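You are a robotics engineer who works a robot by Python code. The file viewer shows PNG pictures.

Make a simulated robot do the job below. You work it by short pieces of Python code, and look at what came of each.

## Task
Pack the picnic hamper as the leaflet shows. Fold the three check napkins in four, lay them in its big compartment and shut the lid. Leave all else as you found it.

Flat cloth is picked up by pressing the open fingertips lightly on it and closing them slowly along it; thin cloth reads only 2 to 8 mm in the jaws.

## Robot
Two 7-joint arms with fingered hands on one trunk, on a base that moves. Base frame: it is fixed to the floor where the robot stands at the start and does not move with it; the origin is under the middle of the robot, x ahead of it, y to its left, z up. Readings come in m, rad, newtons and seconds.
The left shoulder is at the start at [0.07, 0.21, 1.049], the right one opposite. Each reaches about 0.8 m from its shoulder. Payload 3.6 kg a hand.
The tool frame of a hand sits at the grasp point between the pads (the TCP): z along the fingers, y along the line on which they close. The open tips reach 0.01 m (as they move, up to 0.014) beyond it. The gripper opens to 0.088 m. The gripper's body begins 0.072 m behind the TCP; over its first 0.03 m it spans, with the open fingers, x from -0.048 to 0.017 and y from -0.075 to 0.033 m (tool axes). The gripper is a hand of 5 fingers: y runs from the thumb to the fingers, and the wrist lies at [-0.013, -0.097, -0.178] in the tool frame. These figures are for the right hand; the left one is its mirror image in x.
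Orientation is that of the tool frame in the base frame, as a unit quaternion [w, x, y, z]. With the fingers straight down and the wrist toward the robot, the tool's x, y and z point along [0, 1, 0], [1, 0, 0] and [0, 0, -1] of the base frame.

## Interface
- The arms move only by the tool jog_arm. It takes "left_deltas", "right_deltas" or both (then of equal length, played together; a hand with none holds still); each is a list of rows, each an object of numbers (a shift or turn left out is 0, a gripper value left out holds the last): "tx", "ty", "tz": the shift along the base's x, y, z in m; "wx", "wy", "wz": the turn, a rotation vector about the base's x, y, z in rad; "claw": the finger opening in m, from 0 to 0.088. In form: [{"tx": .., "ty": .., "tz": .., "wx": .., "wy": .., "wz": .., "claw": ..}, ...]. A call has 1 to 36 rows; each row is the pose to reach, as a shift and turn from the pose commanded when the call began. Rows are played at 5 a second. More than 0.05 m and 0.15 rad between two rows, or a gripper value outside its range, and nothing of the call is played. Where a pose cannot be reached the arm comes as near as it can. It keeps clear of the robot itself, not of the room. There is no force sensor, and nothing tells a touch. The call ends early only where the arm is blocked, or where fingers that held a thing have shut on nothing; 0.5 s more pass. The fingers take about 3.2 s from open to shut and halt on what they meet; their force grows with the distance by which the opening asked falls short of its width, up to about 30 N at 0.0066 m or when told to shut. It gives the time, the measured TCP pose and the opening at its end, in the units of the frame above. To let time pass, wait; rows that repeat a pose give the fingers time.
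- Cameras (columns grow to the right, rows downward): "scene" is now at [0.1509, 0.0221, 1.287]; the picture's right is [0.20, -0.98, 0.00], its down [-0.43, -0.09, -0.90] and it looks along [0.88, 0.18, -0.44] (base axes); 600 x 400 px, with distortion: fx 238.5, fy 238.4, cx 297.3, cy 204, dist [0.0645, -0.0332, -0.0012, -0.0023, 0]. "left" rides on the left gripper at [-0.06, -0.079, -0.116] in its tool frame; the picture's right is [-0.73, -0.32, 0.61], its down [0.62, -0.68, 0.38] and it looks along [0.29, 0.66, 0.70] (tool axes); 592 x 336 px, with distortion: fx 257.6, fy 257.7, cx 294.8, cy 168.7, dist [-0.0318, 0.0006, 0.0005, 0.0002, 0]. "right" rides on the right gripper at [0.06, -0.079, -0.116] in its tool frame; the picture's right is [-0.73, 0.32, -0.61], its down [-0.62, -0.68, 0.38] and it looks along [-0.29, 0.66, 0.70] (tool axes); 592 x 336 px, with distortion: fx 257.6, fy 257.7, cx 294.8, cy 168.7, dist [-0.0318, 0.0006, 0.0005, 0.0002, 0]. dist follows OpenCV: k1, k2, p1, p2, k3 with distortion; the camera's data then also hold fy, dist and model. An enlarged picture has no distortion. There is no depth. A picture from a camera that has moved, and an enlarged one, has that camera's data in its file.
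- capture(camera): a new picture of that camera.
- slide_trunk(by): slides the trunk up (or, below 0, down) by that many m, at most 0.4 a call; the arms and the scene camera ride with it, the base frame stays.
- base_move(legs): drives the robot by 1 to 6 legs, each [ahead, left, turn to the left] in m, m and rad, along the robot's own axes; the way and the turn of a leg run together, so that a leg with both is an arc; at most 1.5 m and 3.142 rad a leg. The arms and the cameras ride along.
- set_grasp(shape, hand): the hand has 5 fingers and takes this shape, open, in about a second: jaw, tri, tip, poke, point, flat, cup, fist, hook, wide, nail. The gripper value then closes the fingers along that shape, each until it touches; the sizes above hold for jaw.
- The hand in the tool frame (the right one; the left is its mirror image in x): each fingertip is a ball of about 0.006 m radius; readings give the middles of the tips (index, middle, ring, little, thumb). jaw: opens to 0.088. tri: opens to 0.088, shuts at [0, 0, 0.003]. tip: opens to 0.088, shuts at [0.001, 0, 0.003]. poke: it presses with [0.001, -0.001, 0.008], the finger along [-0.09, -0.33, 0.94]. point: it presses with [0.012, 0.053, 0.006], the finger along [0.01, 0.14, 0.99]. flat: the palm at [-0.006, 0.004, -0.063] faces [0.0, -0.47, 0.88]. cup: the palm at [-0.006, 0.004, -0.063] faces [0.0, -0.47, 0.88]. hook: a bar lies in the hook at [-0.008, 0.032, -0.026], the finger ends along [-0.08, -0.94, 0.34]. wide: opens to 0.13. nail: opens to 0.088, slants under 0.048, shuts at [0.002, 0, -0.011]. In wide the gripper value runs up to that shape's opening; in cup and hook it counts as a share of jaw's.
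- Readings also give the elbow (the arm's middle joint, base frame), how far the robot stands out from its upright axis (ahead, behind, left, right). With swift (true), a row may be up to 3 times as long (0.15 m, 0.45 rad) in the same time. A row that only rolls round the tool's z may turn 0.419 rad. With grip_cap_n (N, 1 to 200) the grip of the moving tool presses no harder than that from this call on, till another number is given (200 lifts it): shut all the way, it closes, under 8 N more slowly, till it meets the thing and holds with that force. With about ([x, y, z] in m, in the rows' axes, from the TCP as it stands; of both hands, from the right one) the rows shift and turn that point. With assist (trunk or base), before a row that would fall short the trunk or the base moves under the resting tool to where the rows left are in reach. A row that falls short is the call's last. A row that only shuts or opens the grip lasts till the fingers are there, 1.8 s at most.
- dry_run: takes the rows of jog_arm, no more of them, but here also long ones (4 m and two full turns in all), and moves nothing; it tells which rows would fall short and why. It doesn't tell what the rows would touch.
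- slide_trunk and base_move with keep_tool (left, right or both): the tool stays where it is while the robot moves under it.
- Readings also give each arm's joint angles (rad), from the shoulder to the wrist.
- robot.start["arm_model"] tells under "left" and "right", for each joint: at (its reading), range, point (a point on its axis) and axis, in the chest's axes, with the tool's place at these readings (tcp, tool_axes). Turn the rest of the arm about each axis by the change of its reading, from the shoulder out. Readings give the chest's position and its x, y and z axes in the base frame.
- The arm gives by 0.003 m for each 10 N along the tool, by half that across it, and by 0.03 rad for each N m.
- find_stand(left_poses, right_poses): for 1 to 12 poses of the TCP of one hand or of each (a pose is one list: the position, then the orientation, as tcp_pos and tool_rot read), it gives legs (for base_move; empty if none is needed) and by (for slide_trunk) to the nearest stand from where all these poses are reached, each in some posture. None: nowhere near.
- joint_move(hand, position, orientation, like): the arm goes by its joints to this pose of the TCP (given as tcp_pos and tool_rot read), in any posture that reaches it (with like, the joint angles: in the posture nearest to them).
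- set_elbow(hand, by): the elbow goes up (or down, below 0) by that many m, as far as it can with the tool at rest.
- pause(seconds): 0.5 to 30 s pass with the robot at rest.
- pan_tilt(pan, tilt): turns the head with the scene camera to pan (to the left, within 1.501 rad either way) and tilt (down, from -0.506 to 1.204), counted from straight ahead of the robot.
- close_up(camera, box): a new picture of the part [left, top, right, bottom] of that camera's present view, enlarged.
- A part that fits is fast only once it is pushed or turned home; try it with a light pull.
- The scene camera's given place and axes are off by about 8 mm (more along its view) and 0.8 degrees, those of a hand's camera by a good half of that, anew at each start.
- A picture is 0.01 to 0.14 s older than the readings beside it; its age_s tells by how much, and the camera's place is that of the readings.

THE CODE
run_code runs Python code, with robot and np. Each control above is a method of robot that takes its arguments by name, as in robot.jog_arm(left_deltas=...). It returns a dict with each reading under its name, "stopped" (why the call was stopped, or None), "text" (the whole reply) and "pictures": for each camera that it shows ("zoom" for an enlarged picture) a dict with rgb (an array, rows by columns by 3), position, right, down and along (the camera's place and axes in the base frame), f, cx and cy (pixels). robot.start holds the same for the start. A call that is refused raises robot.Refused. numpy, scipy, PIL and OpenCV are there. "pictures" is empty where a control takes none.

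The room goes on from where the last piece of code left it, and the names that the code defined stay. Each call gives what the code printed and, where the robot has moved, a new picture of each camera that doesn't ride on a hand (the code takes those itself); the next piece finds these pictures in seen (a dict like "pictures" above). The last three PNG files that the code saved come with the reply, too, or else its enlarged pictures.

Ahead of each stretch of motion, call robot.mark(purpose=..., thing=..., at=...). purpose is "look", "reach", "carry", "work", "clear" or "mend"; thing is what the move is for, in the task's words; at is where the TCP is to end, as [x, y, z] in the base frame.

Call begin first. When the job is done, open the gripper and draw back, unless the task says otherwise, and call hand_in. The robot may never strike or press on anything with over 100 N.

Request:
begin()

```text
The code runs in /workdir/runs/start0.
t: 0.0
left_tcp_pos: [0.3129, 0.4758, 1.2259]
left_tool_rot: [0.0, 0.707, 0.707, -0.001]
left_finger_gap: 0.0877
left_shape: jaw
left_fingertips: [[-0.0051, 0.0494, 0.0021], [0.0088, 0.0497, 0.004], [0.0228, 0.0505, 0.0], [0.036, 0.0477, -0.0168], [0.0, -0.0501, 0.0008]]
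left_joint angles: [0.545, 2.494, -0.26, 1.525, 2.538, -1.356, -0.239]
left_elbow: [-0.03, 0.401, 1.269]
right_tcp_pos: [0.4954, 0.0336, 1.2806]
right_tool_rot: [0.0, 0.707, 0.707, 0.0]
right_finger_gap: 0.0877
right_shape: jaw
right_fingertips: [[0.0053, 0.0491, 0.002], [-0.0094, 0.0496, 0.0027], [-0.0227, 0.0499, -0.0001], [-0.0363, 0.0479, -0.0151], [0.0, -0.0502, 0.0004]]
right_joint angles: [2.829, -0.209, -2.559, 0.817, 2.78, -1.407, 0.574]
right_elbow: [0.184, -0.131, 1.324]
trunk travel left (down, up): [-0.585, 0.355]
robot x, y, heading: [0.0021, 0.0018, 0.0]
stands out: [0.56, 0.27, 0.53, 0.27]
chest position: [0.0014, 0.0018, 1.0492]
chest axes: [[1.0, 0.0, -0.0013], [0.0, 1.0, -0.0017], [0.0013, 0.0017, 1.0]]
head pan, tilt: [0.199, 0.456]
at 0 s; pictures: scene
```

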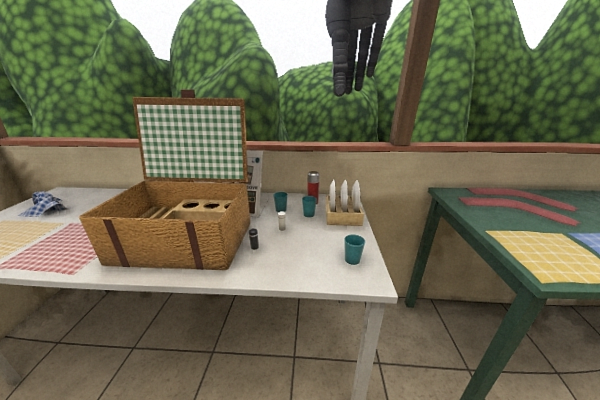

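```python
import json
from PIL import Image
print({k:v for k,v in robot.start.items() if k not in('pictures','text')})
r=robot.close_up(camera='scene',box=[200,130,380,270]); Image.fromarray(r['pictures']['zoom']['rgb']).save('a.png')
print(r['text'])
r=robot.close_up(camera='scene',box=[60,80,280,280]); Image.fromarray(r['pictures']['zoom']['rgb']).save('b.png')
r=robot.close_up(camera='scene',box=[0,170,150,290]); Image.fromarray(r['pictures']['zoom']['rgb']).save('c.png')
```

```text
{'stopped': None, 't': 0.0, 'left_tcp_pos': [0.3129, 0.4758, 1.2259], 'left_tool_rot': [0.0, 0.707, 0.707, -0.001], 'left_finger_gap': 0.0877, 'left_shape': 'jaw', 'left_fingertips': [[-0.0051, 0.0494, 0.0021], [0.0088, 0.0497, 0.004], [0.0228, 0.0505, 0.0], [0.036, 0.0477, -0.0168], [0.0, -0.0501, 0.0008]], 'left_joint angles': [0.545, 2.494, -0.26, 1.525, 2.538, -1.356, -0.239], 'left_elbow': [-0.03, 0.401, 1.269], 'right_tcp_pos': [0.4954, 0.0336, 1.2806], 'right_tool_rot': [0.0, 0.707, 0.707, 0.0], 'right_finger_gap': 0.0877, 'right_shape': 'jaw', 'right_fingertips': [[0.0053, 0.0491, 0.002], [-0.0094, 0.0496, 0.0027], [-0.0227, 0.0499, -0.0001], [-0.0363, 0.0479, -0.0151], [0.0, -0.0502, 0.0004]], 'right_joint angles': [2.829, -0.209, -2.559, 0.817, 2.78, -1.407, 0.574], 'right_elbow': [0.184, -0.131, 1.324], 'trunk travel left (down, up)': [-0.585, 0.355], 'robot x, y, heading': [0.0021, 0.0018, 0.0], 'stands out': [0.56, 0.27, 0.53, 0.27], 'chest position': [0.0014, 0.0018, 1.0492], 'chest axes': [[1.0, 0.0, -0.0013], [0.0, 1.0, -0.0017], [0.0013, 0.0017, 1.0]], 'head pan, tilt': [0.199, 0.456], 'arm_model': {'left': {'at': [0.54524, 2.4939, -0.25936, 1.52455, 2.53771, -1.35525, -0.23963], 'range': [[-1.15192, 2.96706], [-0.40143, 2.56563], [-2.56563, 2.56563], [0.03491, 2.51327],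 [-2.86234, 2.86234], [-1.41372, 1.41372], [-3.00197, 3.00197]], 'point': [[0.0686, 0.1406, 0.0005], [0.0686, 0.2085, 0.0006], [0.0305, 0.2639, 0.0634], [-0.0321, 0.3991, 0.2207], [0.0372, 0.4379, 0.2775], [0.2126, 0.4838, 0.357], [0.2458, 0.4839, 0.3131]], 'axis': [[0.0, -1.0, -0.0017], [0.8543, -0.0009, 0.5197], [0.4145, -0.6021, -0.6824], [0.0839, 0.7719, -0.6302], [-0.8861, -0.2315, -0.4016], [0.1898, -0.9716, 0.1413], [-0.6026, -0.0016, 0.798]], 'slides': [False, False, False, False, False, False, False], 'tcp': [0.3097, 0.4715, 0.1793], 'tool_axes': [[-0.0004, 1.0, 0.0017], [1.0, 0.0004, 0.001], [0.001, 0.0017, -1.0]]}, 'right': {'at': [2.82935, -0.20926, -2.55918, 0.81751, 2.77996, -1.40743, 0.57334], 'range': [[-1.15192, 2.96706], [-0.40143, 2.56563], [-2.56563, 2.56563], [0.03491, 2.51327], [-2.86234, 2.86234], [-1.41372, 1.41372], [-3.00197, 3.00197]], 'point': [[0.0686, -0.1442, 0.0], [0.0686, -0.2121, -0.0001], [0.0962, -0.1931, 0.0856], [0.1826, -0.1332, 0.2751], [0.2445, -0.0898, 0.3368], [0.3949, 0.0159, 0.4105], [0.4281, 0.0161, 0.3667]], 'axis': [[0.0, -1.0, -0.0017], [0.9521, 0.0005, -0.3059], [0.2992, 0.2061, 0.9317], [-0.5767, 0.8169, 0.0045], [0.7592, 0.5339, 0.3723], [0.4327, -0.8413, 0.3241], [0.6032, 0.003, -0.7976]], 'slides': [False, False, False, False, False, False, False], 'tcp': [0.4921, 0.0292, 0.2329], 'tool_axes': [[0.0, 1.0, 0.0037], [1.0, 0.0, 0.0018], [0.0018, 0.0037, -1.0]]}}}
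2.84 times; it has an f, cx and cy of its own
at 0 s; pictures: a.png, b.png, c.png
```

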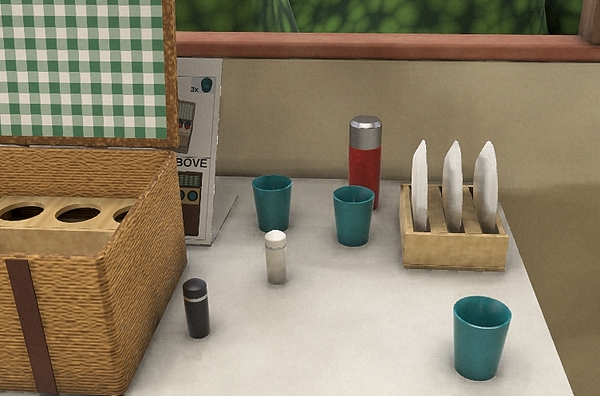

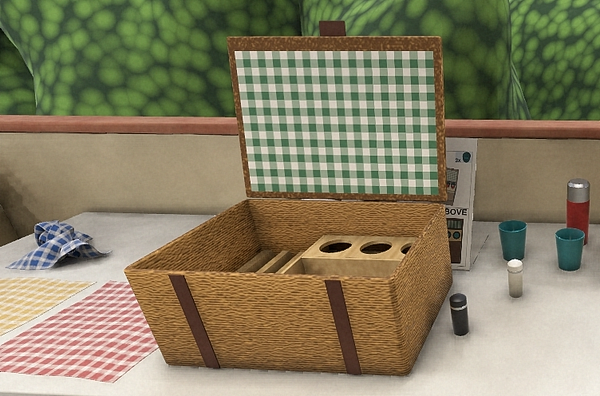

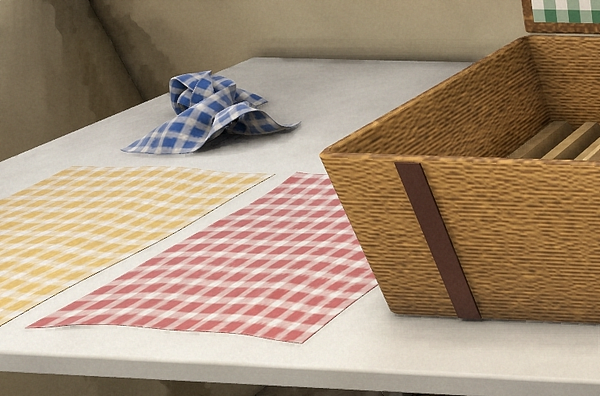

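```python
import cv2
def save(p,n,s=1):
    im=Image.fromarray(p['rgb'])
    if s!=1: im=im.resize((int(im.width*s),int(im.height*s)),Image.LANCZOS)
    im.save(n)
P={}
def cap(c,name=None):
    r=robot.capture(camera=c); p=r['pictures'][c]
    if name: P[name]=p
    return p
def zoom(c,box,name=None):
    r=robot.close_up(camera=c,box=box); p=r['pictures']['zoom']
    if name: P[name]=p
    return p
p=cap('left','L0'); save(p,'a.png',2)
print({k:v for k,v in p.items() if k!='rgb'})
p=cap('right','R0'); save(p,'b.png',2)
p=cap('scene','S0'); save(p,'c.png',2)
print({k:v for k,v in p.items() if k!='rgb'})
```

```text
{'position': array([0.2336, 0.4164, 1.3425]), 'right': array([-0.3237, -0.7254, -0.6074]), 'down': array([-0.6815,  0.6241, -0.3823]), 'along': array([ 0.6563,  0.2903, -0.6965]), 'f': 257.6, 'cx': 294.8, 'cy': 168.7, 'fy': 257.7, 'dist': array([-0.0318,  0.0006,  0.0005,  0.0002,  0.    ]), 'model': 'radial', 'age_s': 0.019}
{'position': array([0.1509, 0.0221, 1.287 ]), 'right': array([ 0.1969, -0.9804,  0.0014]), 'down': array([-0.4321, -0.0881, -0.8975]), 'along': array([ 0.8801,  0.1761, -0.441 ]), 'f': 238.5, 'cx': 297.3, 'cy': 204.0, 'fy': 238.4, 'dist': array([ 0.0645, -0.0332, -0.0012, -0.0023,  0.    ]), 'model': 'radial', 'age_s': 0.019}
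at 0 s; pictures: a.png, b.png, c.png
```

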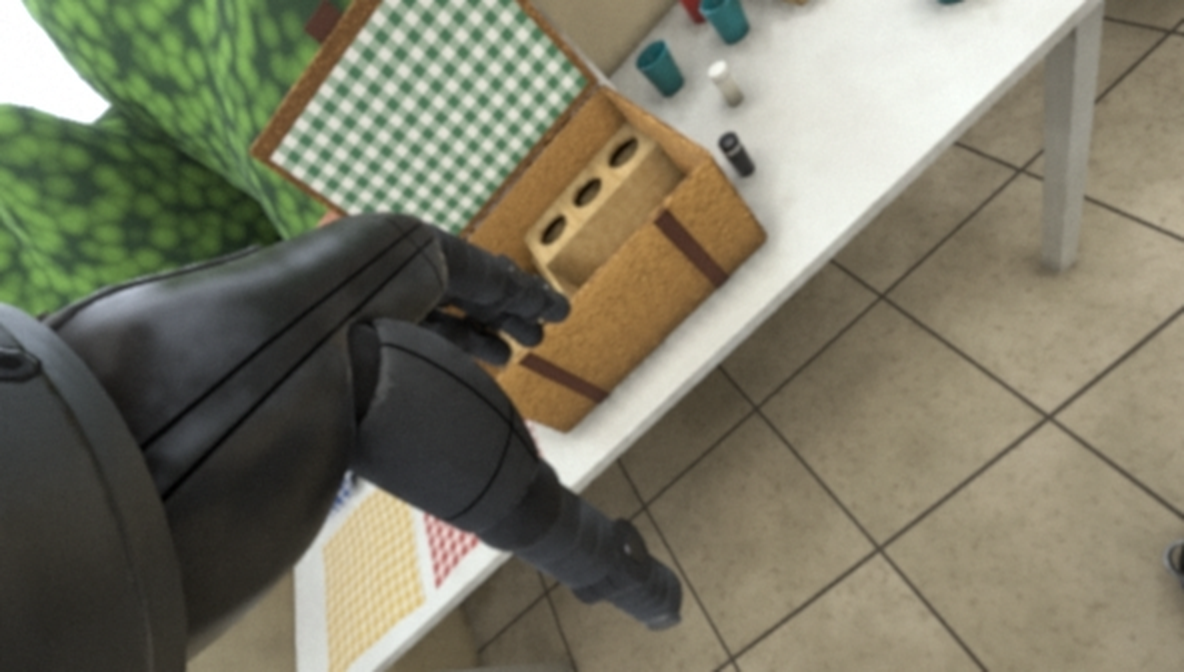

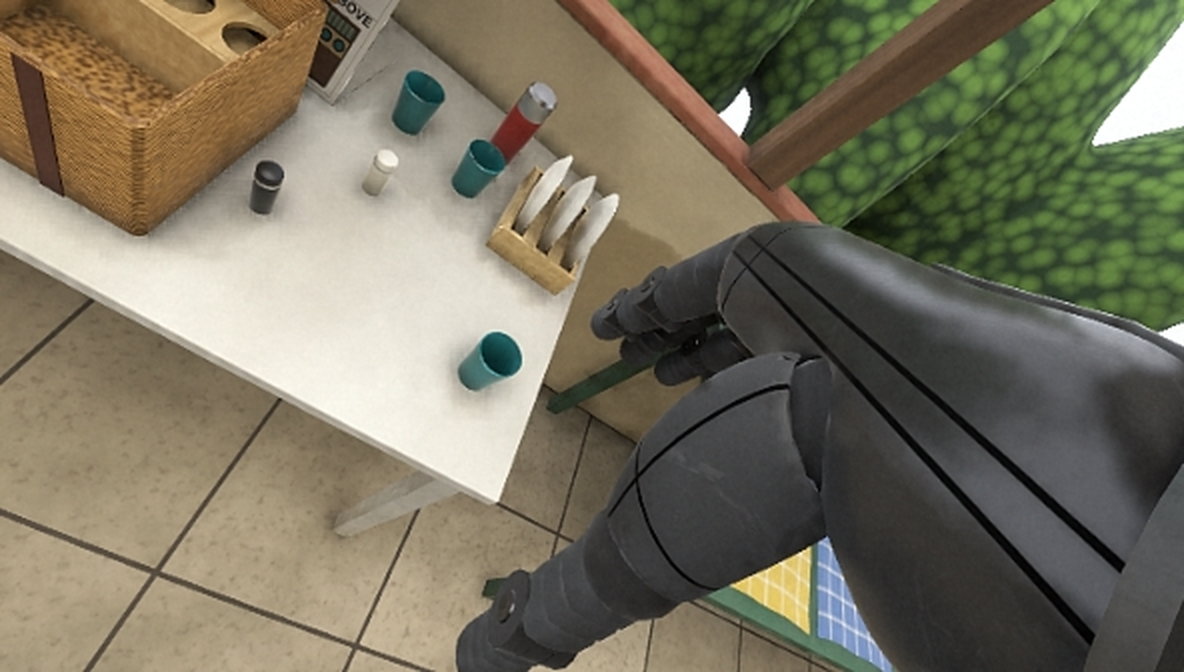

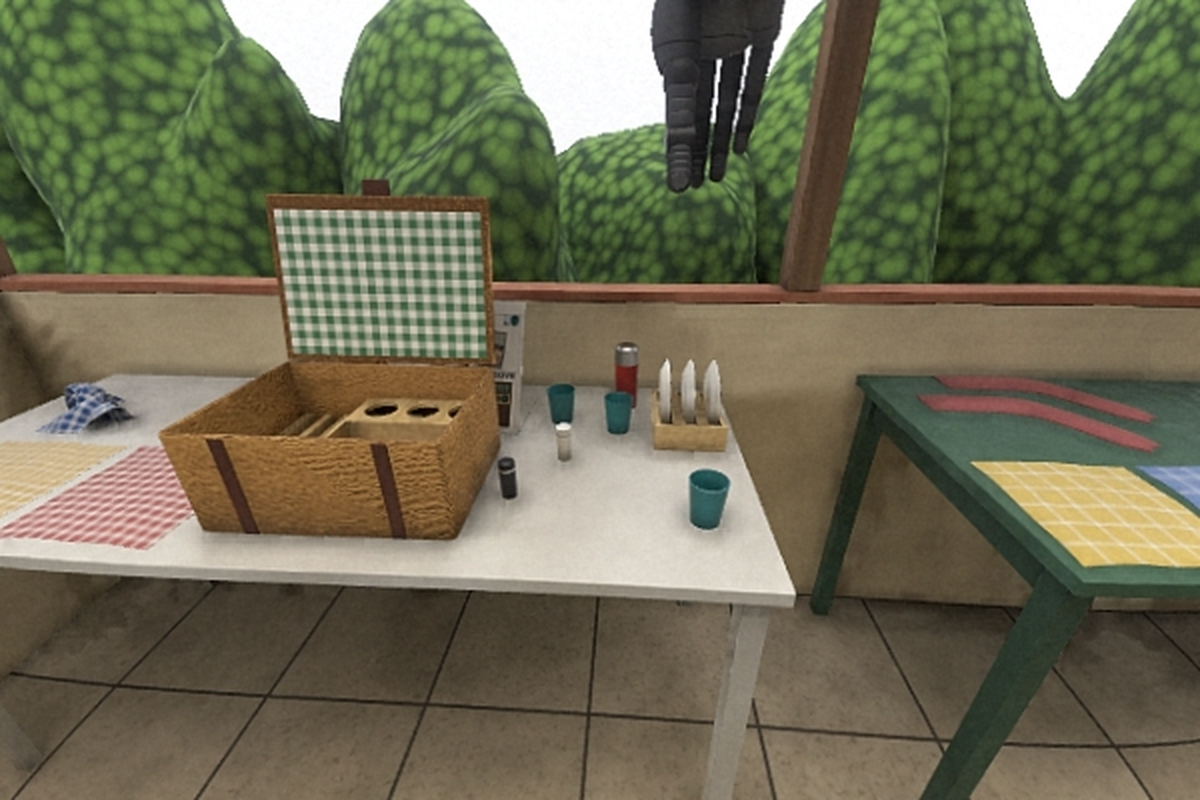

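```python
def ray(p,u,v):
    fy=p.get('fy',p['f']); d=p.get('dist',None)
    K=np.array([[p['f'],0,p['cx']],[0,fy,p['cy']],[0,0,1.]])
    if d is not None:
        x,y=cv2.undistortPointsIter(np.array([[[u,v]]],float),K,np.array(d,float),None,None,(3,50,1e-9))[0,0]
    else: x,y=(u-p['cx'])/p['f'],(v-p['cy'])/fy
    r=np.array(p['along'])+x*np.array(p['right'])+y*np.array(p['down'])
    return np.array(p['position'],float),r/np.linalg.norm(r)
def onz(p,u,v,z):
    o,r=ray(p,u,v); return o+r*(z-o[2])/r[2]
def tri(*obs):
    A=np.zeros((3,3));b=np.zeros(3);rs=[]
    for p,u,v in obs:
        o,r=ray(p,u,v);M=np.eye(3)-np.outer(r,r);A+=M;b+=M@o;rs.append((o,M))
    X=np.linalg.solve(A,b)
    return np.round(X,4),[round(float(np.linalg.norm(M@(X-o))),4) for o,M in rs]
def proj(p,X):
    X=np.atleast_2d(np.array(X,float))-np.array(p['position'])
    c=np.stack([X@p['right'],X@p['down'],X@p['along']],1)
    x=c[:,0]/c[:,2];y=c[:,1]/c[:,2]
    d=p.get('dist',None)
    if d is not None:
        r2=x*x+y*y;k=1+d[0]*r2+d[1]*r2*r2+d[4]*r2**3
        x,y=x*k+2*d[2]*x*y+d[3]*(r2+2*x*x),y*k+d[2]*(r2+2*y*y)+2*d[3]*x*y
    return np.stack([x*p['f']+p['cx'],y*p.get('fy',p['f'])+p['cy']],1)
np.set_printoptions(precision=4,suppress=True,linewidth=150)
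S,L,R=P['S0'],P['L0'],P['R0']
def h(p,u,v): return (p,(u+.5)/2-.5,(v+.5)/2-.5)
print('table corner',tri(h(S,794,596),h(R,497,501),h(L,1100,-5)), tri(h(S,794,596),h(R,497,501)))
print('hamper FR bottom',tri(h(S,455,540),h(R,140,235),h(L,768,238)))
print('hamper FR top',tri(h(S,447,443),h(R,140,122),h(L,708,152)))
print('pepper top',tri(h(S,507,462),h(R,268,170),h(L,729,140)))
print('salt top',tri(h(S,563,426),h(R,386,158),h(L,719,68)))
print('cup1 top',tri(h(S,709,478),h(R,499,353)))
print('cup2 top',tri(h(S,561,388),h(R,424,87),h(L,653,54)))
print('cup3 top',tri(h(S,618,396),h(R,487,156)))
print('flask top',tri(h(S,626,345),h(R,543,95)))
print('lid TL',tri(h(S,267,196),h(L,252,152)))
print('hamper FL bottom',tri(h(S,204,530),h(L,565,432)))
print('hamper BR top',tri(h(S,492,366),h(L,598,84)))
```

```text
table corner (array([ 0.7257, -0.1648,  0.6907]), [0.0189, 0.0209, 0.0219]) (array([ 0.6788, -0.1504,  0.7615]), [0.0019, 0.0019])
hamper FR bottom (array([0.6957, 0.3597, 0.7636]), [0.0056, 0.0032, 0.0065])
hamper FR top (array([0.7012, 0.3574, 0.9402]), [0.0088, 0.0073, 0.0069])
pepper top (array([0.8145, 0.313 , 0.8392]), [0.0041, 0.0031, 0.004])
salt top (array([0.9453, 0.2454, 0.8463]), [0.0017, 0.0014, 0.0029])
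cup1 top (array([ 0.8039, -0.028 ,  0.8543]), [0.0032, 0.0032])
cup2 top (array([1.0968, 0.2891, 0.8573]), [0.0007, 0.0003, 0.001])
cup3 top (array([1.0734, 0.1561, 0.8597]), [0.0005, 0.0005])
flask top (array([1.1787, 0.1547, 0.9397]), [0.0019, 0.0019])
lid TL (array([0.9596, 0.77  , 1.2428]), [0.0032, 0.0032])
hamper FL bottom (array([0.6498, 0.76  , 0.7648]), [0.0108, 0.0108])
hamper BR top (array([0.9795, 0.3938, 0.9492]), [0.0041, 0.0041])
at 0 s; pictures: none, as the robot has not moved
```

```python
p=zoom('scene',[225,140,300,225],'Zl'); save(p,'a.png',1.5); print(p['rgb'].shape,p['f'])
p=zoom('right',[140,0,240,60],'Zr'); save(p,'b.png',1.5); print(p['rgb'].shape,p['f'])
def top(p,z,x0,x1,y0,y1,res=0.002,grid=0.1):
    xs=np.arange(x1,x0,-res);ys=np.arange(y1,y0,-res)
    XX,YY=np.meshgrid(xs,ys,indexing='ij')
    X=np.stack([XX.ravel(),YY.ravel(),np.full(XX.size,z)],1)
    uv=proj(p,X).astype(np.float32)
    dd=(X-p['position']);c=dd@p['along'];bad=(c<0.55*np.linalg.norm(dd,axis=1)*0.9)
    uv[bad]=-10
    im=cv2.remap(p['rgb'],uv[:,0].reshape(XX.shape),uv[:,1].reshape(XX.shape),cv2.INTER_CUBIC)
    im=np.ascontiguousarray(im)
    if grid:
        for x in np.arange(np.ceil(x0/grid)*grid,x1,grid):
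            r=int(round((x1-x)/res));cv2.line(im,(0,r),(12,r),(255,0,255),1);cv2.putText(im,'%.2f'%x,(14,r+4),0,0.4,(255,0,255),1)
            for y in np.arange(np.ceil(y0/grid)*grid,y1,grid):
                c=int(round((y1-y)/res));cv2.drawMarker(im,(c,r),(255,0,255),cv2.MARKER_CROSS,5,1)
        for y in np.arange(np.ceil(y0/grid)*grid,y1,grid):
            c=int(round((y1-y)/res));cv2.putText(im,'%.2f'%y,(c-14,12),0,0.4,(255,0,255),1)
    return im
Image.fromarray(top(S,0.762,0.4,1.5,-0.5,1.7)).save('c.png')
```

```text
(396, 600, 3) 1114.5
(335, 592, 3) 1349.9
at 0 s; pictures: a.png, b.png, c.png
```

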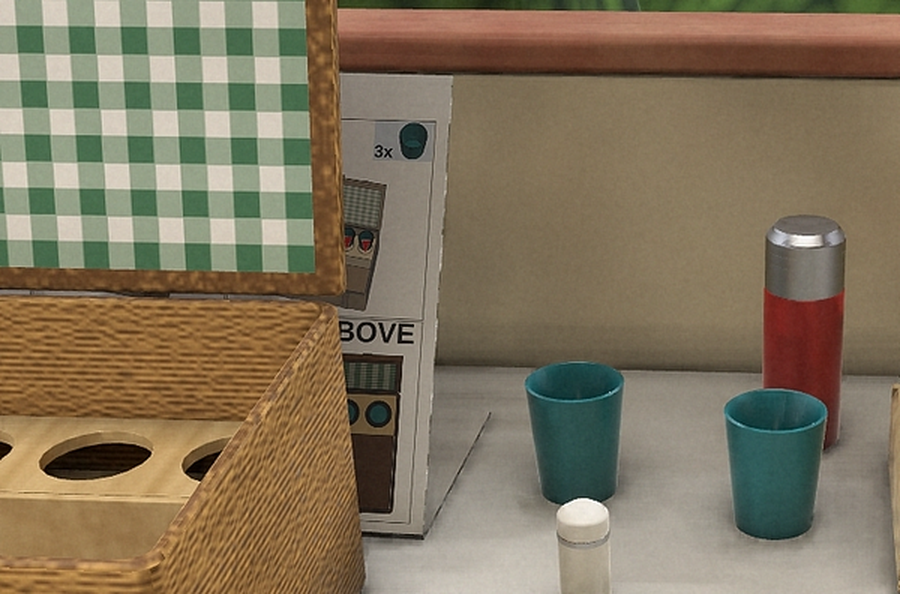

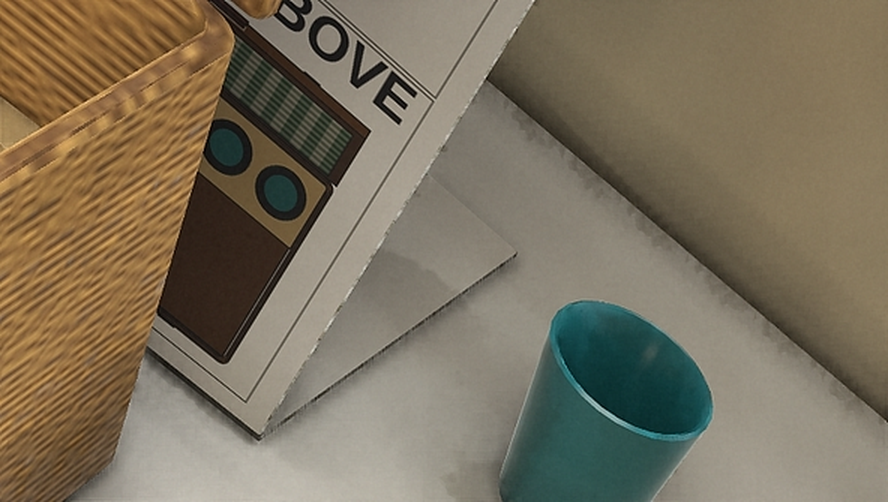

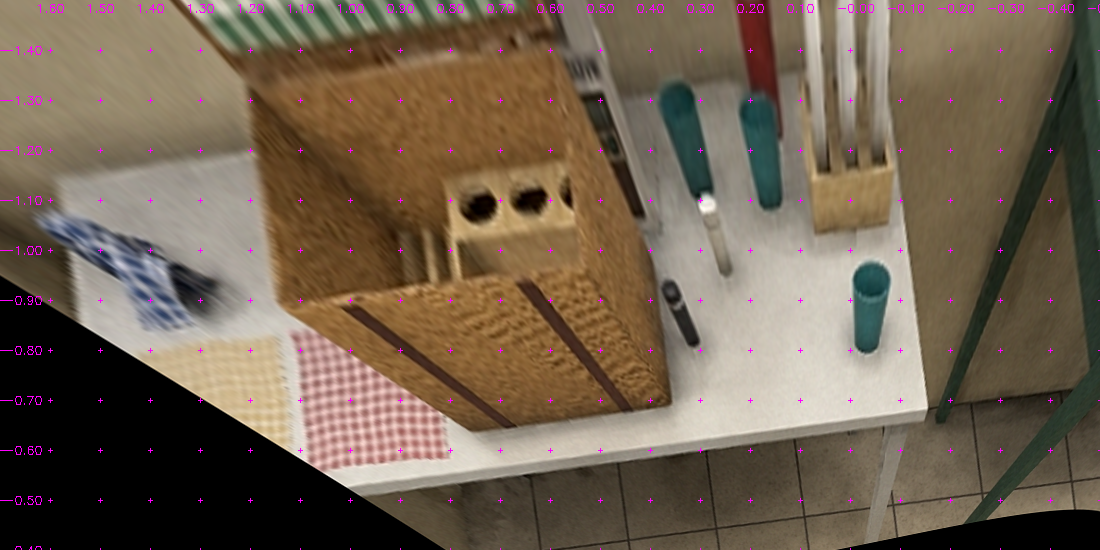

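```python
def q(p,u,v,s=1.5): return (p,(u+.5)/s-.5,(v+.5)/s-.5)
Zl,Zr=P['Zl'],P['Zr']
print('base corner',tri(q(Zl,424,537),q(Zr,260,438)))
print('foot back corner',tri(q(Zl,491,412),q(Zr,517,255)))
print('E of ABOVE line',tri(q(Zl,423,320),q(Zr,434,97)))
print('frame corner',tri(q(Zl,411,522),q(Zr,246,402)))
print('cup icon',tri(q(Zl,378,413),q(Zr,280,192)))
print('hamper corner',tri(q(Zl,333,307),q(Zr,228,28)))
print('base edge left',onz(*q(Zl,361,535),0.762),onz(*q(Zl,424,537),0.762),onz(*q(Zr,148,348),0.762),onz(*q(Zr,260,438),0.762))
print('lid', tri(h(S,490,199),h(L,530,0)))
o,r=ray(*q(Zl,453,75));print(o,r,[o+r*t for t in (1.0,1.03,1.06,1.09)])
```

```text
base corner (array([1.0331, 0.3729, 0.7631]), [0.0003, 0.0003])
foot back corner (array([1.2132, 0.3835, 0.768 ]), [0.0016, 0.0016])
E of ABOVE line (array([1.0981, 0.387 , 0.8855]), [0.001, 0.001])
frame corner (array([1.0324, 0.381 , 0.7736]), [0.0, 0.0])
cup icon (array([1.066 , 0.4099, 0.8321]), [0.001, 0.001])
hamper corner (array([0.9843, 0.3974, 0.9374]), [0.0003, 0.0003])
base edge left [1.0294 0.4145 0.762 ] [1.035 0.374 0.762] [1.0317 0.4188 0.762 ] [1.0342 0.3731 0.762 ]
lid (array([0.8754, 0.3627, 1.1948]), [0.0648, 0.0648])
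[0.1509 0.0221 1.287 ] [ 0.9165  0.3246 -0.2339] [array([1.0674, 0.3467, 1.0531]), array([1.0949, 0.3565, 1.0461]), array([1.1224, 0.3662, 1.0391]), array([1.1498, 0.3759, 1.0321])]
at 0 s; pictures: none, as the robot has not moved
```

```python
import time
from scipy.spatial.transform import Rotation as Rot, Slerp
from scipy.optimize import least_squares
AM=robot.start['arm_model']
ST={k:v for k,v in robot.start.items() if k not in('pictures','text','arm_model')}
def upd(r):
    for k,v in r.items():
        if k not in('pictures','text'): ST[k]=v
    return r
def q2R(q): return Rot.from_quat([q[1],q[2],q[3],q[0]])
def R2q(R):
    x,y,z,w=R.as_quat(); return [float(w),float(x),float(y),float(z)]
def rodr(a,t):
    K=np.array([[0,-a[2],a[1]],[a[2],0,-a[0]],[-a[1],a[0],0]]);return np.eye(3)+np.sin(t)*K+(1-np.cos(t))*K@K
def fk(hand,qs):
    m=AM[hand];Rm=np.eye(3);t=np.zeros(3);pts=[]
    for i in range(7):
        a=np.array(m['axis'][i]);a=a/np.linalg.norm(a);p=np.array(m['point'][i])
        pts.append(Rm@p+t)
        Ri=rodr(a,qs[i]-m['at'][i]); t=t+Rm@(p-Ri@p); Rm=Rm@Ri
    return Rm@np.array(m['tcp'])+t, Rm@np.array(m['tool_axes']).T, np.array(pts)
def ik(hand,pos,R,chest,head,q0=None,n=6,seed=0):
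    Rc=rodr([0,0,1],head);p=Rc.T@(np.array(pos)-chest);Rt=Rc.T@R.as_matrix()
    rg=np.array(AM[hand]['range']);mid=rg.mean(1);half=(rg[:,1]-rg[:,0])/2
    def f(qs):
        a,b,_=fk(hand,qs)
        return np.r_[(a-p)*10,Rot.from_matrix(b@Rt.T).as_rotvec()*2,0.02*((qs-mid)/half)**3]
    rs=np.random.RandomState(seed);out=[]
    for k in range(n):
        x0=np.clip(q0,rg[:,0]+1e-3,rg[:,1]-1e-3) if (k==0 and q0 is not None) else mid+half*rs.uniform(-.7,.7,7)
        s=least_squares(f,x0,bounds=(rg[:,0],rg[:,1]),max_nfev=60)
        e=np.linalg.norm(s.fun[:6]);mg=np.min(np.minimum(s.x-rg[:,0],rg[:,1]-s.x))
        out.append((e,mg,s.x,Rc@fk(hand,s.x)[2][3]+chest))
    return out
R0=Rot.from_matrix(np.array([[0,1,0],[1,0,0],[0,0,-1.]]).T)
def ori(yaw,pitch=0,roll=0):
    # pitch>0: fingers lean toward tool +y ; roll>0: fingers lean toward tool +x
    return Rot.from_rotvec([0,0,yaw])*R0*Rot.from_rotvec([-pitch,0,0])*Rot.from_rotvec([0,roll,0])
TH=0.142;C0=np.array([0.679,-0.150,0]);AV=np.array([np.cos(TH),np.sin(TH),0]);LV=np.array([-np.sin(TH),np.cos(TH),0]);UP=np.array([0,0,1.])
def T(a,l,z=0): return C0+a*AV+l*LV+z*UP
def toT(X): d=np.array(X)-C0; return np.array([d@AV,d@LV,d[2]])
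tests={'plate':(T(0.47,0.07,0.91),ori(TH+1.57)),'plateup':(T(0.47,0.07,1.15),ori(TH+1.57)),'slot':(T(0.24,0.85,0.92),ori(TH+1.57)),'slotup':(T(0.24,0.85,1.15),ori(TH+1.57)),
 'look':(T(0.36,0.25,1.02),ori(TH+1.45)),'cup2':(T(.476,.375,.84),ori(TH+.6)),'cup1':(T(.14,.1,.84),ori(TH+.6)),'hole':(T(.32,.56,.9),ori(TH+.6))}
for (a,l,z) in [(-.3,.5,1.05),(-.3,.5,1.25),(-.25,.5,1.25),(-.25,.45,1.35)]:
    print(a,l,z)
    for k,(p,R) in tests.items():
        o=ik('right',p,R,T(a,l,z),TH,n=4);o.sort(key=lambda s:(s[0]>0.01,-s[1] if s[0]<0.01 else s[0]))
        print('  ',k,round(o[0][0],3),round(o[0][1],2),o[0][2].round(2),toT(o[0][3]).round(2))
```

```text
-0.3 0.5 1.05
   plate 1.274 0.04 [ 1.62  0.51 -1.44  0.19 -1.13  1.38  1.28] [0.05 0.16 1.07]
   plateup 1.644 0.0 [ 2.09  0.47 -2.57  0.24 -0.12  1.41  1.38] [0.02 0.16 1.17]
   slot 0.679 0.0 [ 1.63 -0.4  -1.57  0.69 -1.22  0.81  2.59] [0.04 0.43 1.07]
   slotup 0.97 0.0 [ 2.07 -0.4  -1.57  0.56 -0.84  0.96  2.59] [0.01 0.43 1.18]
   look 0.268 0.0 [ 2.07  0.39 -2.57  0.59 -0.04  1.41  1.64] [0.04 0.19 1.17]
   cup2 0.259 0.16 [ 1.53  0.06 -1.76  0.2   2.08 -0.84 -0.59] [0.08 0.3  1.03]
   cup1 0.0 0.6 [ 0.32  1.69 -0.51  1.91  1.88 -0.75 -0.45] [-0.21 -0.02  1.08]
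   hole 0.0 0.46 [ 1.7   0.19 -1.69  1.23  1.4  -0.95  0.54] [0.07 0.26 1.09]
-0.3 0.5 1.25
   plate 1.396 0.16 [ 1.29  0.48 -1.23  0.19 -1.25  1.12  1.14] [0.04 0.17 1.18]
   plateup 1.298 0.0 [1.78 0.36 2.52 0.2  1.17 1.41 1.13] [0.05 0.16 1.29]
   slot 0.814 0.0 [ 1.21 -0.4  -1.57  0.64 -1.52  0.61  2.47] [0.02 0.43 1.15]
   slotup 0.69 0.0 [ 1.69 -0.4  -1.57  0.69 -1.16  0.84  2.59] [0.04 0.43 1.28]
   look 0.066 0.0 [ 1.56  0.32 -2.25  0.26 -0.25  1.41  1.47] [0.07 0.21 1.23]
   cup2 0.616 0.16 [ 1.18  0.05 -1.49  0.19  1.85 -0.49 -0.71] [0.05 0.3  1.13]
   cup1 0.0 0.57 [ 0.75  1.37 -1.38  1.62 -1.29  0.39  2.43] [-0.17 -0.01  1.19]
   hole 0.0 0.51 [ 1.17  0.11 -1.46  1.03  0.93 -0.82  0.45] [0.05 0.28 1.13]
-0.25 0.5 1.25
   plate 1.072 0.16 [ 1.29  0.52 -1.32  0.19 -1.15  1.23  1.12] [0.09 0.16 1.18]
   plateup 0.989 0.0 [ 1.83  0.53 -2.57  0.29 -0.09  1.41  1.23] [0.09 0.15 1.3 ]
   slot 0.606 0.0 [ 1.18 -0.4  -1.57  0.73 -1.63  0.66  2.6 ] [0.07 0.43 1.15]
   slotup 0.503 0.0 [ 1.72 -0.4  -1.57  0.8  -1.2   0.86  2.72] [0.09 0.43 1.29]
   look 0.0 0.21 [ 1.61  0.68 -1.88  0.92 -0.72  1.2   1.72] [0.08 0.12 1.25]
   cup2 0.231 0.16 [ 1.17  0.05 -1.44  0.2   1.82 -0.58 -0.73] [0.1  0.3  1.13]
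   cup1 0.0 0.57 [ 0.5   1.49 -1.23  1.77 -1.3   0.29  2.43] [-0.15 -0.02  1.21]
   hole 0.0 0.53 [ 1.18  0.23 -1.56  1.33  0.81 -0.88  0.71] [0.1  0.25 1.13]
-0.25 0.45 1.35
   plate 1.155 0.16 [ 1.13  0.43 -1.25  0.19 -1.18  1.05  1.1 ] [0.09 0.14 1.24]
   plateup 0.805 0.0 [ 1.58  0.47 -1.94  0.2  -0.61  1.41  1.26] [0.1  0.12 1.34]
   slot 1.176 0.0 [ 0.96 -0.4  -1.57  0.7  -1.83  0.45  2.59] [0.04 0.38 1.19]
   slotup 0.847 0.0 [ 1.45 -0.4  -1.57  0.87 -1.5   0.67  2.79] [0.09 0.38 1.32]
   look 0.0 0.34 [ 1.36  0.56 -1.73  0.84 -0.85  1.07  1.7 ] [0.09 0.1  1.29]
   cup2 0.656 0.16 [ 0.99 -0.03 -1.22  0.2   1.51 -0.35 -0.67] [0.08 0.27 1.19]
   cup1 0.0 0.93 [ 0.37  1.21 -1.22  1.58  1.43 -0.18 -0.43] [-0.12 -0.04  1.23]
   hole 0.0 0.34 [ 0.93 -0.06 -1.41  0.85  0.64 -0.71  0.52] [0.07 0.29 1.17]
at 0 s; pictures: none, as the robot has not moved
```

```python
def base_to(x,y,hd,**kw):
    x0,y0,h0=ST['robot x, y, heading'];dh=hd-h0
    d=rodr([0,0,1],-(h0+dh/2))@np.array([x-x0,y-y0,0])
    if abs(dh)>1e-4: d*= (dh/2)/np.sin(dh/2)
    r=upd(robot.base_move(legs=[[float(d[0]),float(d[1]),float(dh)]],**kw))
    print('base',r['stopped'],ST['robot x, y, heading'],toT([*ST['robot x, y, heading'][:2],0])[:2]);return r
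def mark(purpose,thing,at): robot.mark(purpose=purpose,thing=thing,at=[round(float(v),4) for v in at])
g=T(-0.28,0.42)
mark('reach','picnic hamper',g+0.495*AV+0.03*LV+1.38*UP)
r=base_to(g[0],g[1],TH)
r=upd(robot.slide_trunk(by=0.1))
r=upd(robot.pan_tilt(pan=0.1,tilt=0.8));print(r['text'])
p=cap('scene','S1');save(p,'a.png',2)
```

```text
base None [0.3426, 0.2275, 0.146] [-0.2796  0.4213]
t: 6.1
left_tcp_pos: [0.5844, 0.7435, 1.3261]
left_tool_rot: [0.001, 0.654, 0.756, -0.002]
left_finger_gap: 0.0877
left_shape: jaw
left_fingertips: [[-0.0051, 0.0494, 0.0021], [0.0088, 0.0497, 0.004], [0.0228, 0.0505, 0.0], [0.036, 0.0477, -0.0168], [0.0, -0.0501, 0.0008]]
left_joint angles: [0.545, 2.492, -0.258, 1.522, 2.538, -1.356, -0.239]
left_elbow: [0.255, 0.62, 1.37]
right_tcp_pos: [0.8282, 0.3319, 1.3801]
right_tool_rot: [0.0, 0.654, 0.756, -0.001]
right_finger_gap: 0.0877
right_shape: jaw
right_fingertips: [[0.0053, 0.0491, 0.002], [-0.0094, 0.0496, 0.0027], [-0.0227, 0.0499, -0.0001], [-0.0363, 0.0479, -0.0151], [0.0, -0.0502, 0.0004]]
right_joint angles: [2.829, -0.209, -2.559, 0.819, 2.779, -1.408, 0.574]
right_elbow: [0.544, 0.124, 1.424]
trunk travel left (down, up): [-0.685, 0.255]
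robot x, y, heading: [0.3426, 0.2275, 0.146]
stands out: [0.56, 0.27, 0.53, 0.27]
chest position: [0.3441, 0.2293, 1.1494]
chest axes: [[0.9896, 0.1437, -0.0013], [-0.1437, 0.9896, -0.0017], [0.001, 0.0019, 1.0]]
head pan, tilt: [0.099, 0.799]
at 6 s; pictures: scene, a.png
```

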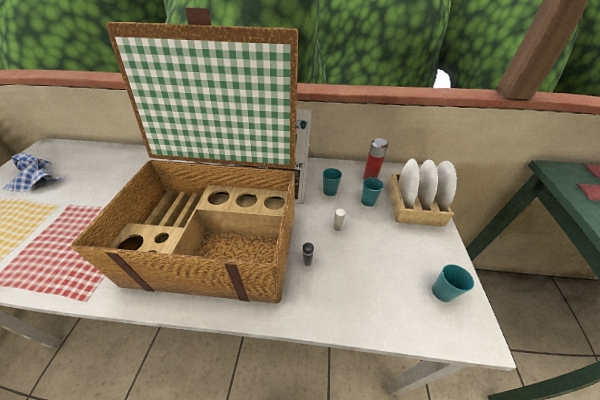

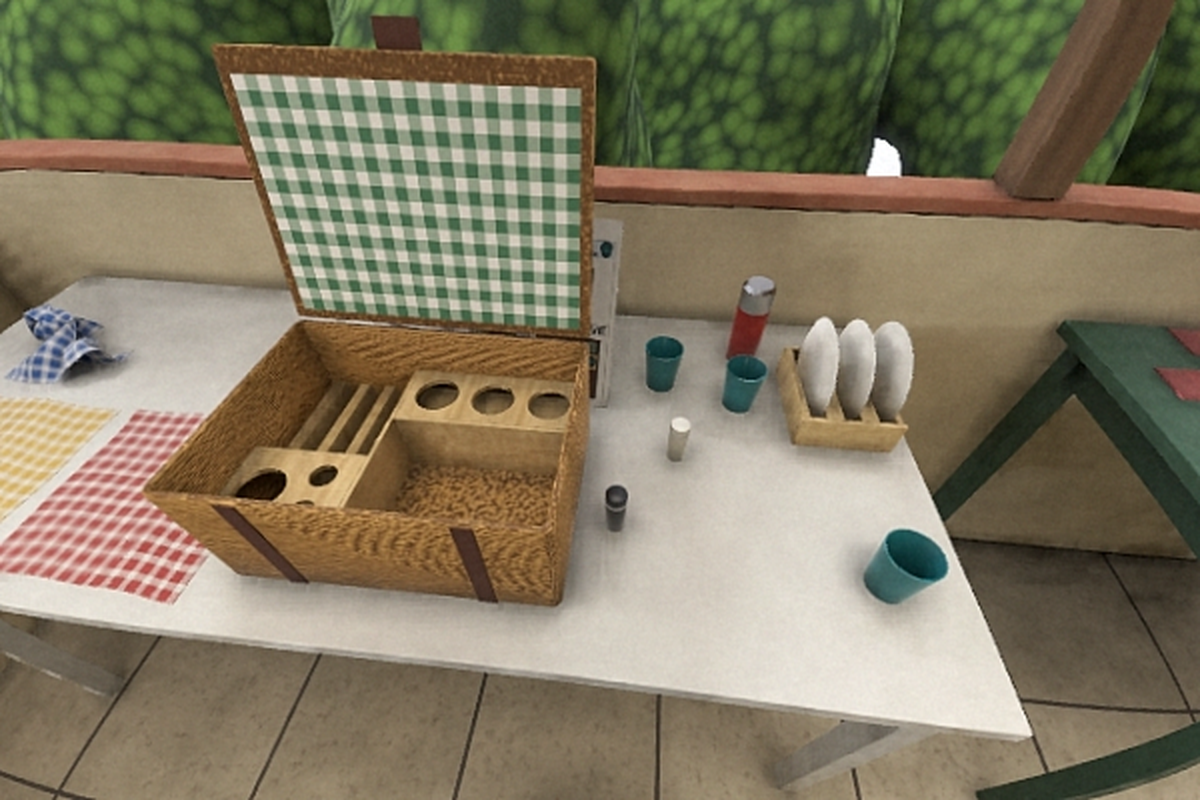

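```python
p=zoom('scene',[100,165,300,275],'Zh1'); save(p,'a.png',2)
p=zoom('scene',[310,125,470,235],'Zi1'); save(p,'b.png',2)
pl=cap('left','L1');pr=cap('right','R1')
Image.fromarray(np.vstack([pl['rgb'],pr['rgb']])).resize((1184,1344),Image.LANCZOS).save('c.png')
print(onz(L,586,283,0.05))
```

```text
[0.1965 0.1886 0.05  ]
at 6 s; pictures: a.png, b.png, c.png
```

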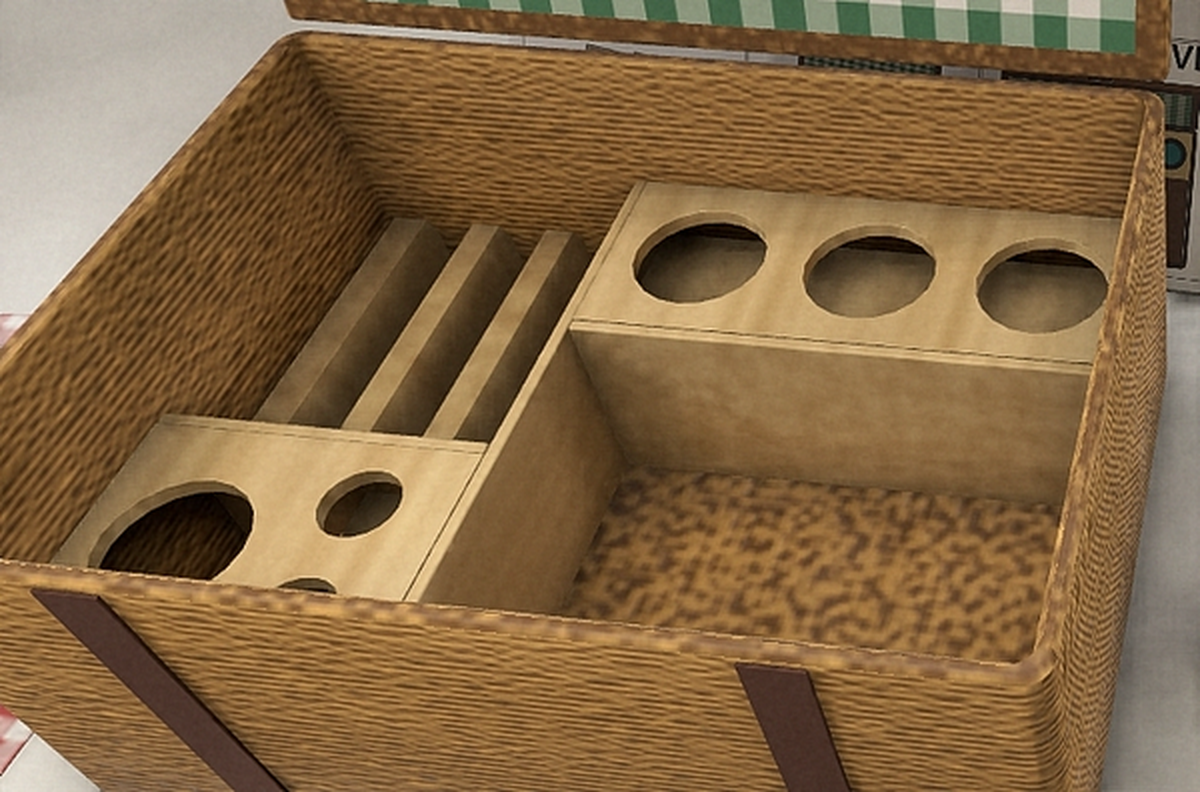

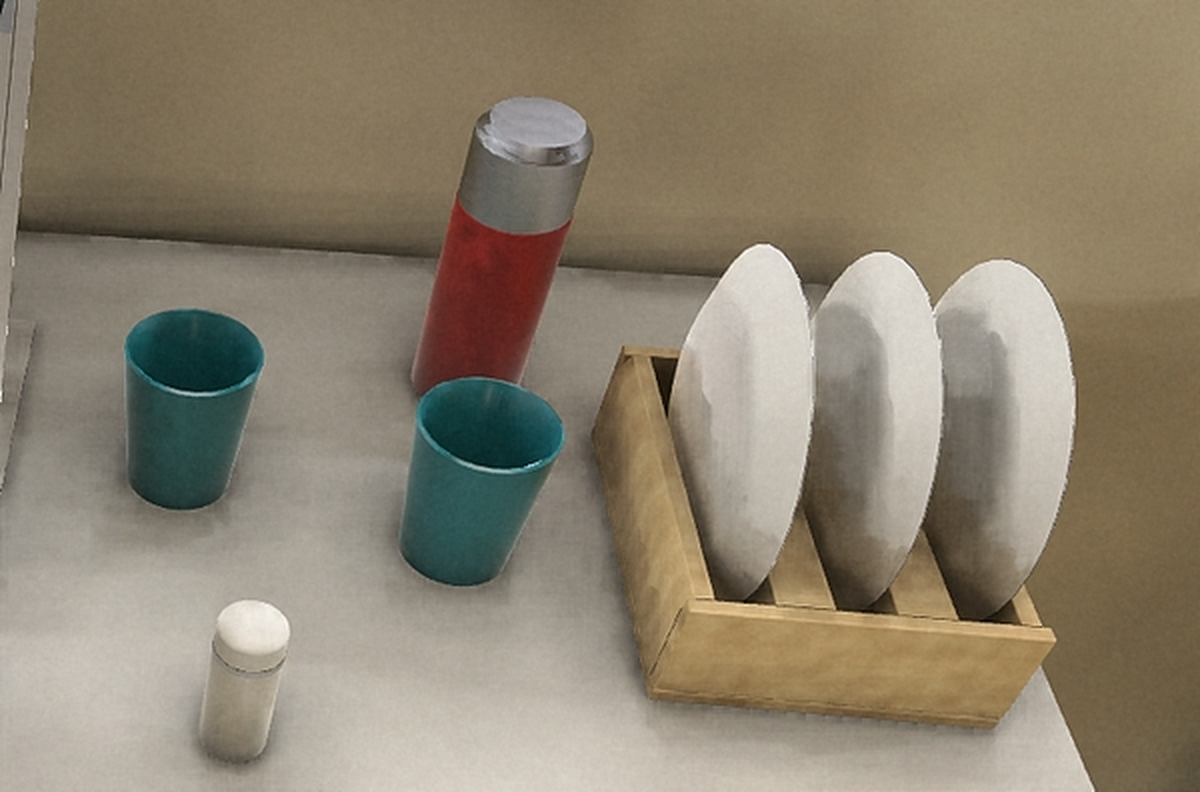

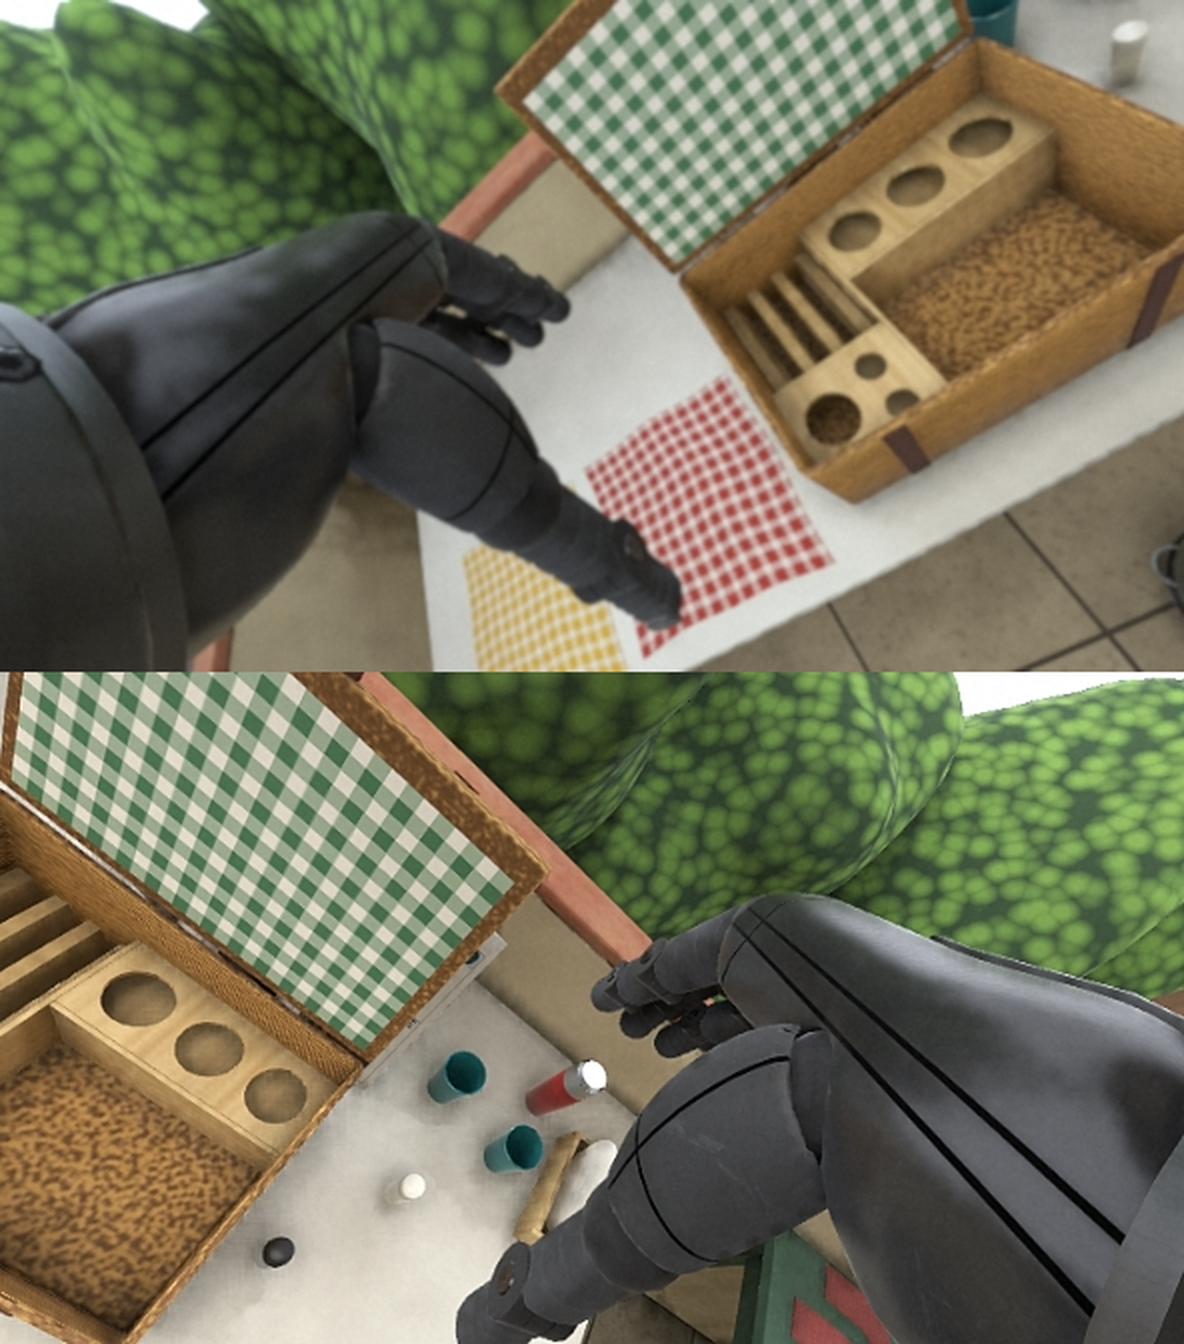

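```python
mark('look','picnic hamper',ST['right_tcp_pos'])
r=upd(robot.pan_tilt(pan=0.0,tilt=1.15))
p=cap('scene','S2');save(p,'a.png',2);print(p['position'],toT(p['position']))
```

```text
[0.4571 0.246  1.3276] [-0.1636  0.4234  1.3276]
at 7 s; pictures: scene, a.png
```

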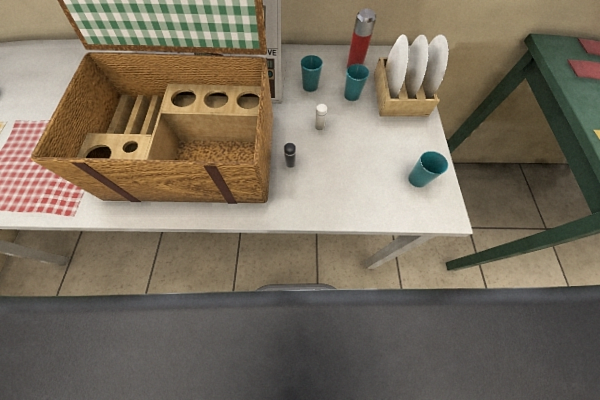

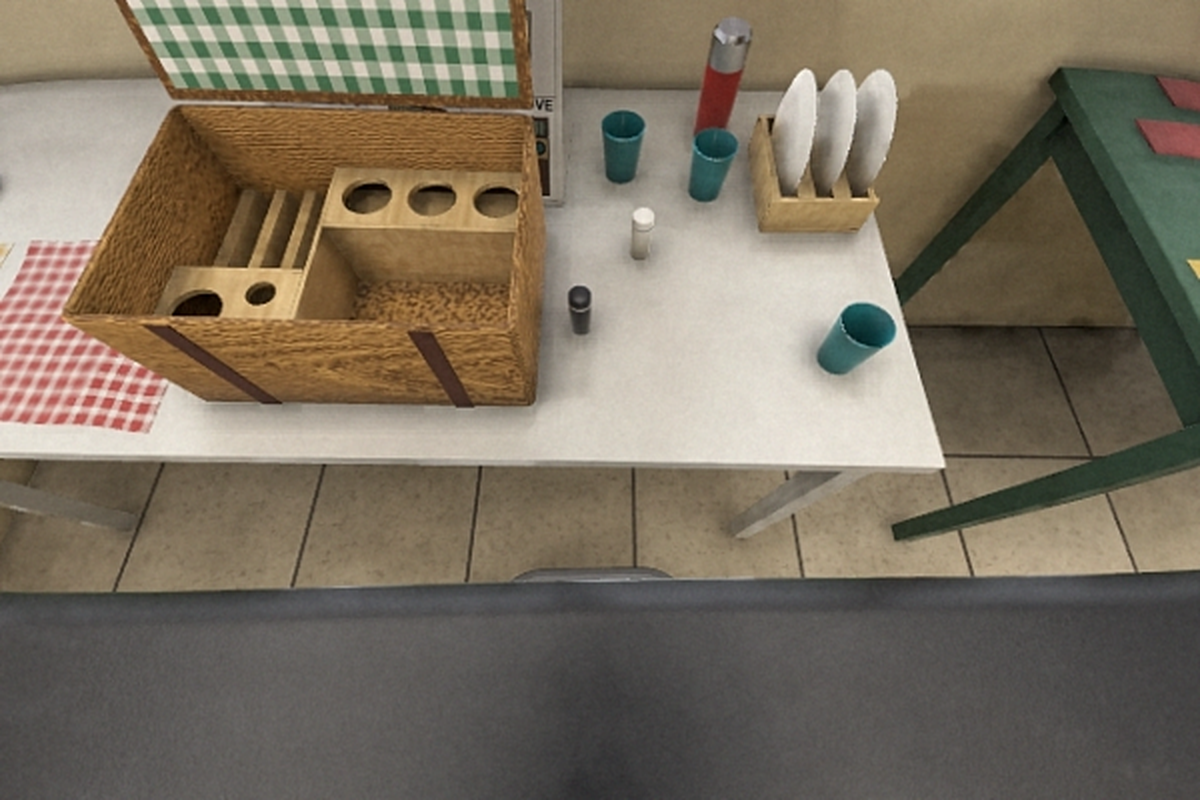

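```python
CAMOFF={'right':np.array([0.06,-0.079,-0.116]),'left':np.array([-0.06,-0.079,-0.116])}
def camframe(p,hand,pos,quat):
    Rt=q2R(quat).as_matrix()
    return Rt.T@(p['position']-np.array(pos)), Rt.T@np.stack([p['right'],p['down'],p['along']],1)
CF={h_:camframe(P[n],h_,ST[h_+'_tcp_pos'],ST[h_+'_tool_rot']) for h_,n in(('right','R1'),('left','L1'))}
print(CF)
def vcam(hand,pos,R):
    t,M=CF[hand];Rt=R.as_matrix();M2=Rt@M
    p=dict(P['R1']);p.update(position=np.array(pos)+Rt@t,right=M2[:,0],down=M2[:,1],along=M2[:,2]);return p
lf=[T(.424,.468,.763),T(.565,.468,1.026),T(.595,.88,1.026),T(.455,.88,.763)]
for cam,yaw,pitch in[((.39,.29,1.12),1.1,.45),((.40,.31,1.12),1.1,.45),((.41,.31,1.10),1.0,.4),((.40,.31,1.14),1.1,.35)]:
    R=ori(TH+yaw,pitch);pos=T(*cam)-R.apply(CF['right'][0])
    print(toT(pos),proj(vcam('right',pos,R),lf).round().tolist())
    o=ik('right',pos,R,T(-.2,.40,1.15),TH,n=5);o.sort(key=lambda s:(s[0]>0.01,-s[1] if s[0]<0.01 else s[0]))
    print('  ',round(o[0][0],3),round(o[0][1],2),o[0][2].round(2),toT(o[0][3]).round(2))
```

```text
{'right': (array([ 0.0595, -0.0779, -0.1157]), array([[-0.728 , -0.6219, -0.2886],
       [ 0.3222, -0.6818,  0.6567],
       [-0.6051,  0.3851,  0.6968]])), 'left': (array([-0.0594, -0.0795, -0.1163]), array([[-0.7233,  0.6255,  0.2925],
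       [-0.3228, -0.6808,  0.6575],
       [ 0.6104,  0.3812,  0.6944]]))}
[0.4976 0.3704 1.0497] [[35.0, 282.0], [292.0, 170.0], [245.0, 46.0], [121.0, 101.0]]
   0.0 0.66 [ 1.61  0.37 -1.6   0.87 -0.71  0.76  2.18] [0.16 0.1  1.16]
[0.5076 0.3904 1.0497] [[16.0, 301.0], [291.0, 180.0], [243.0, 47.0], [115.0, 104.0]]
   0.0 0.63 [ 1.6   0.28 -1.57  0.75 -0.73  0.79  2.16] [0.17 0.13 1.16]
[0.5231 0.3762 1.0238] [[4.0, 270.0], [290.0, 136.0], [230.0, 1.0], [94.0, 67.0]]
   0.0 0.66 [ 1.57  0.26 -1.58  0.7  -0.83  0.75  2.25] [0.17 0.14 1.15]
[0.5042 0.3836 1.0581] [[46.0, 273.0], [293.0, 174.0], [256.0, 31.0], [132.0, 88.0]]
   0.0 0.54 [ 1.66  0.24 -1.62  0.7  -0.78  0.88  2.24] [0.17 0.14 1.18]
at 7 s; pictures: none, as the robot has not moved
```

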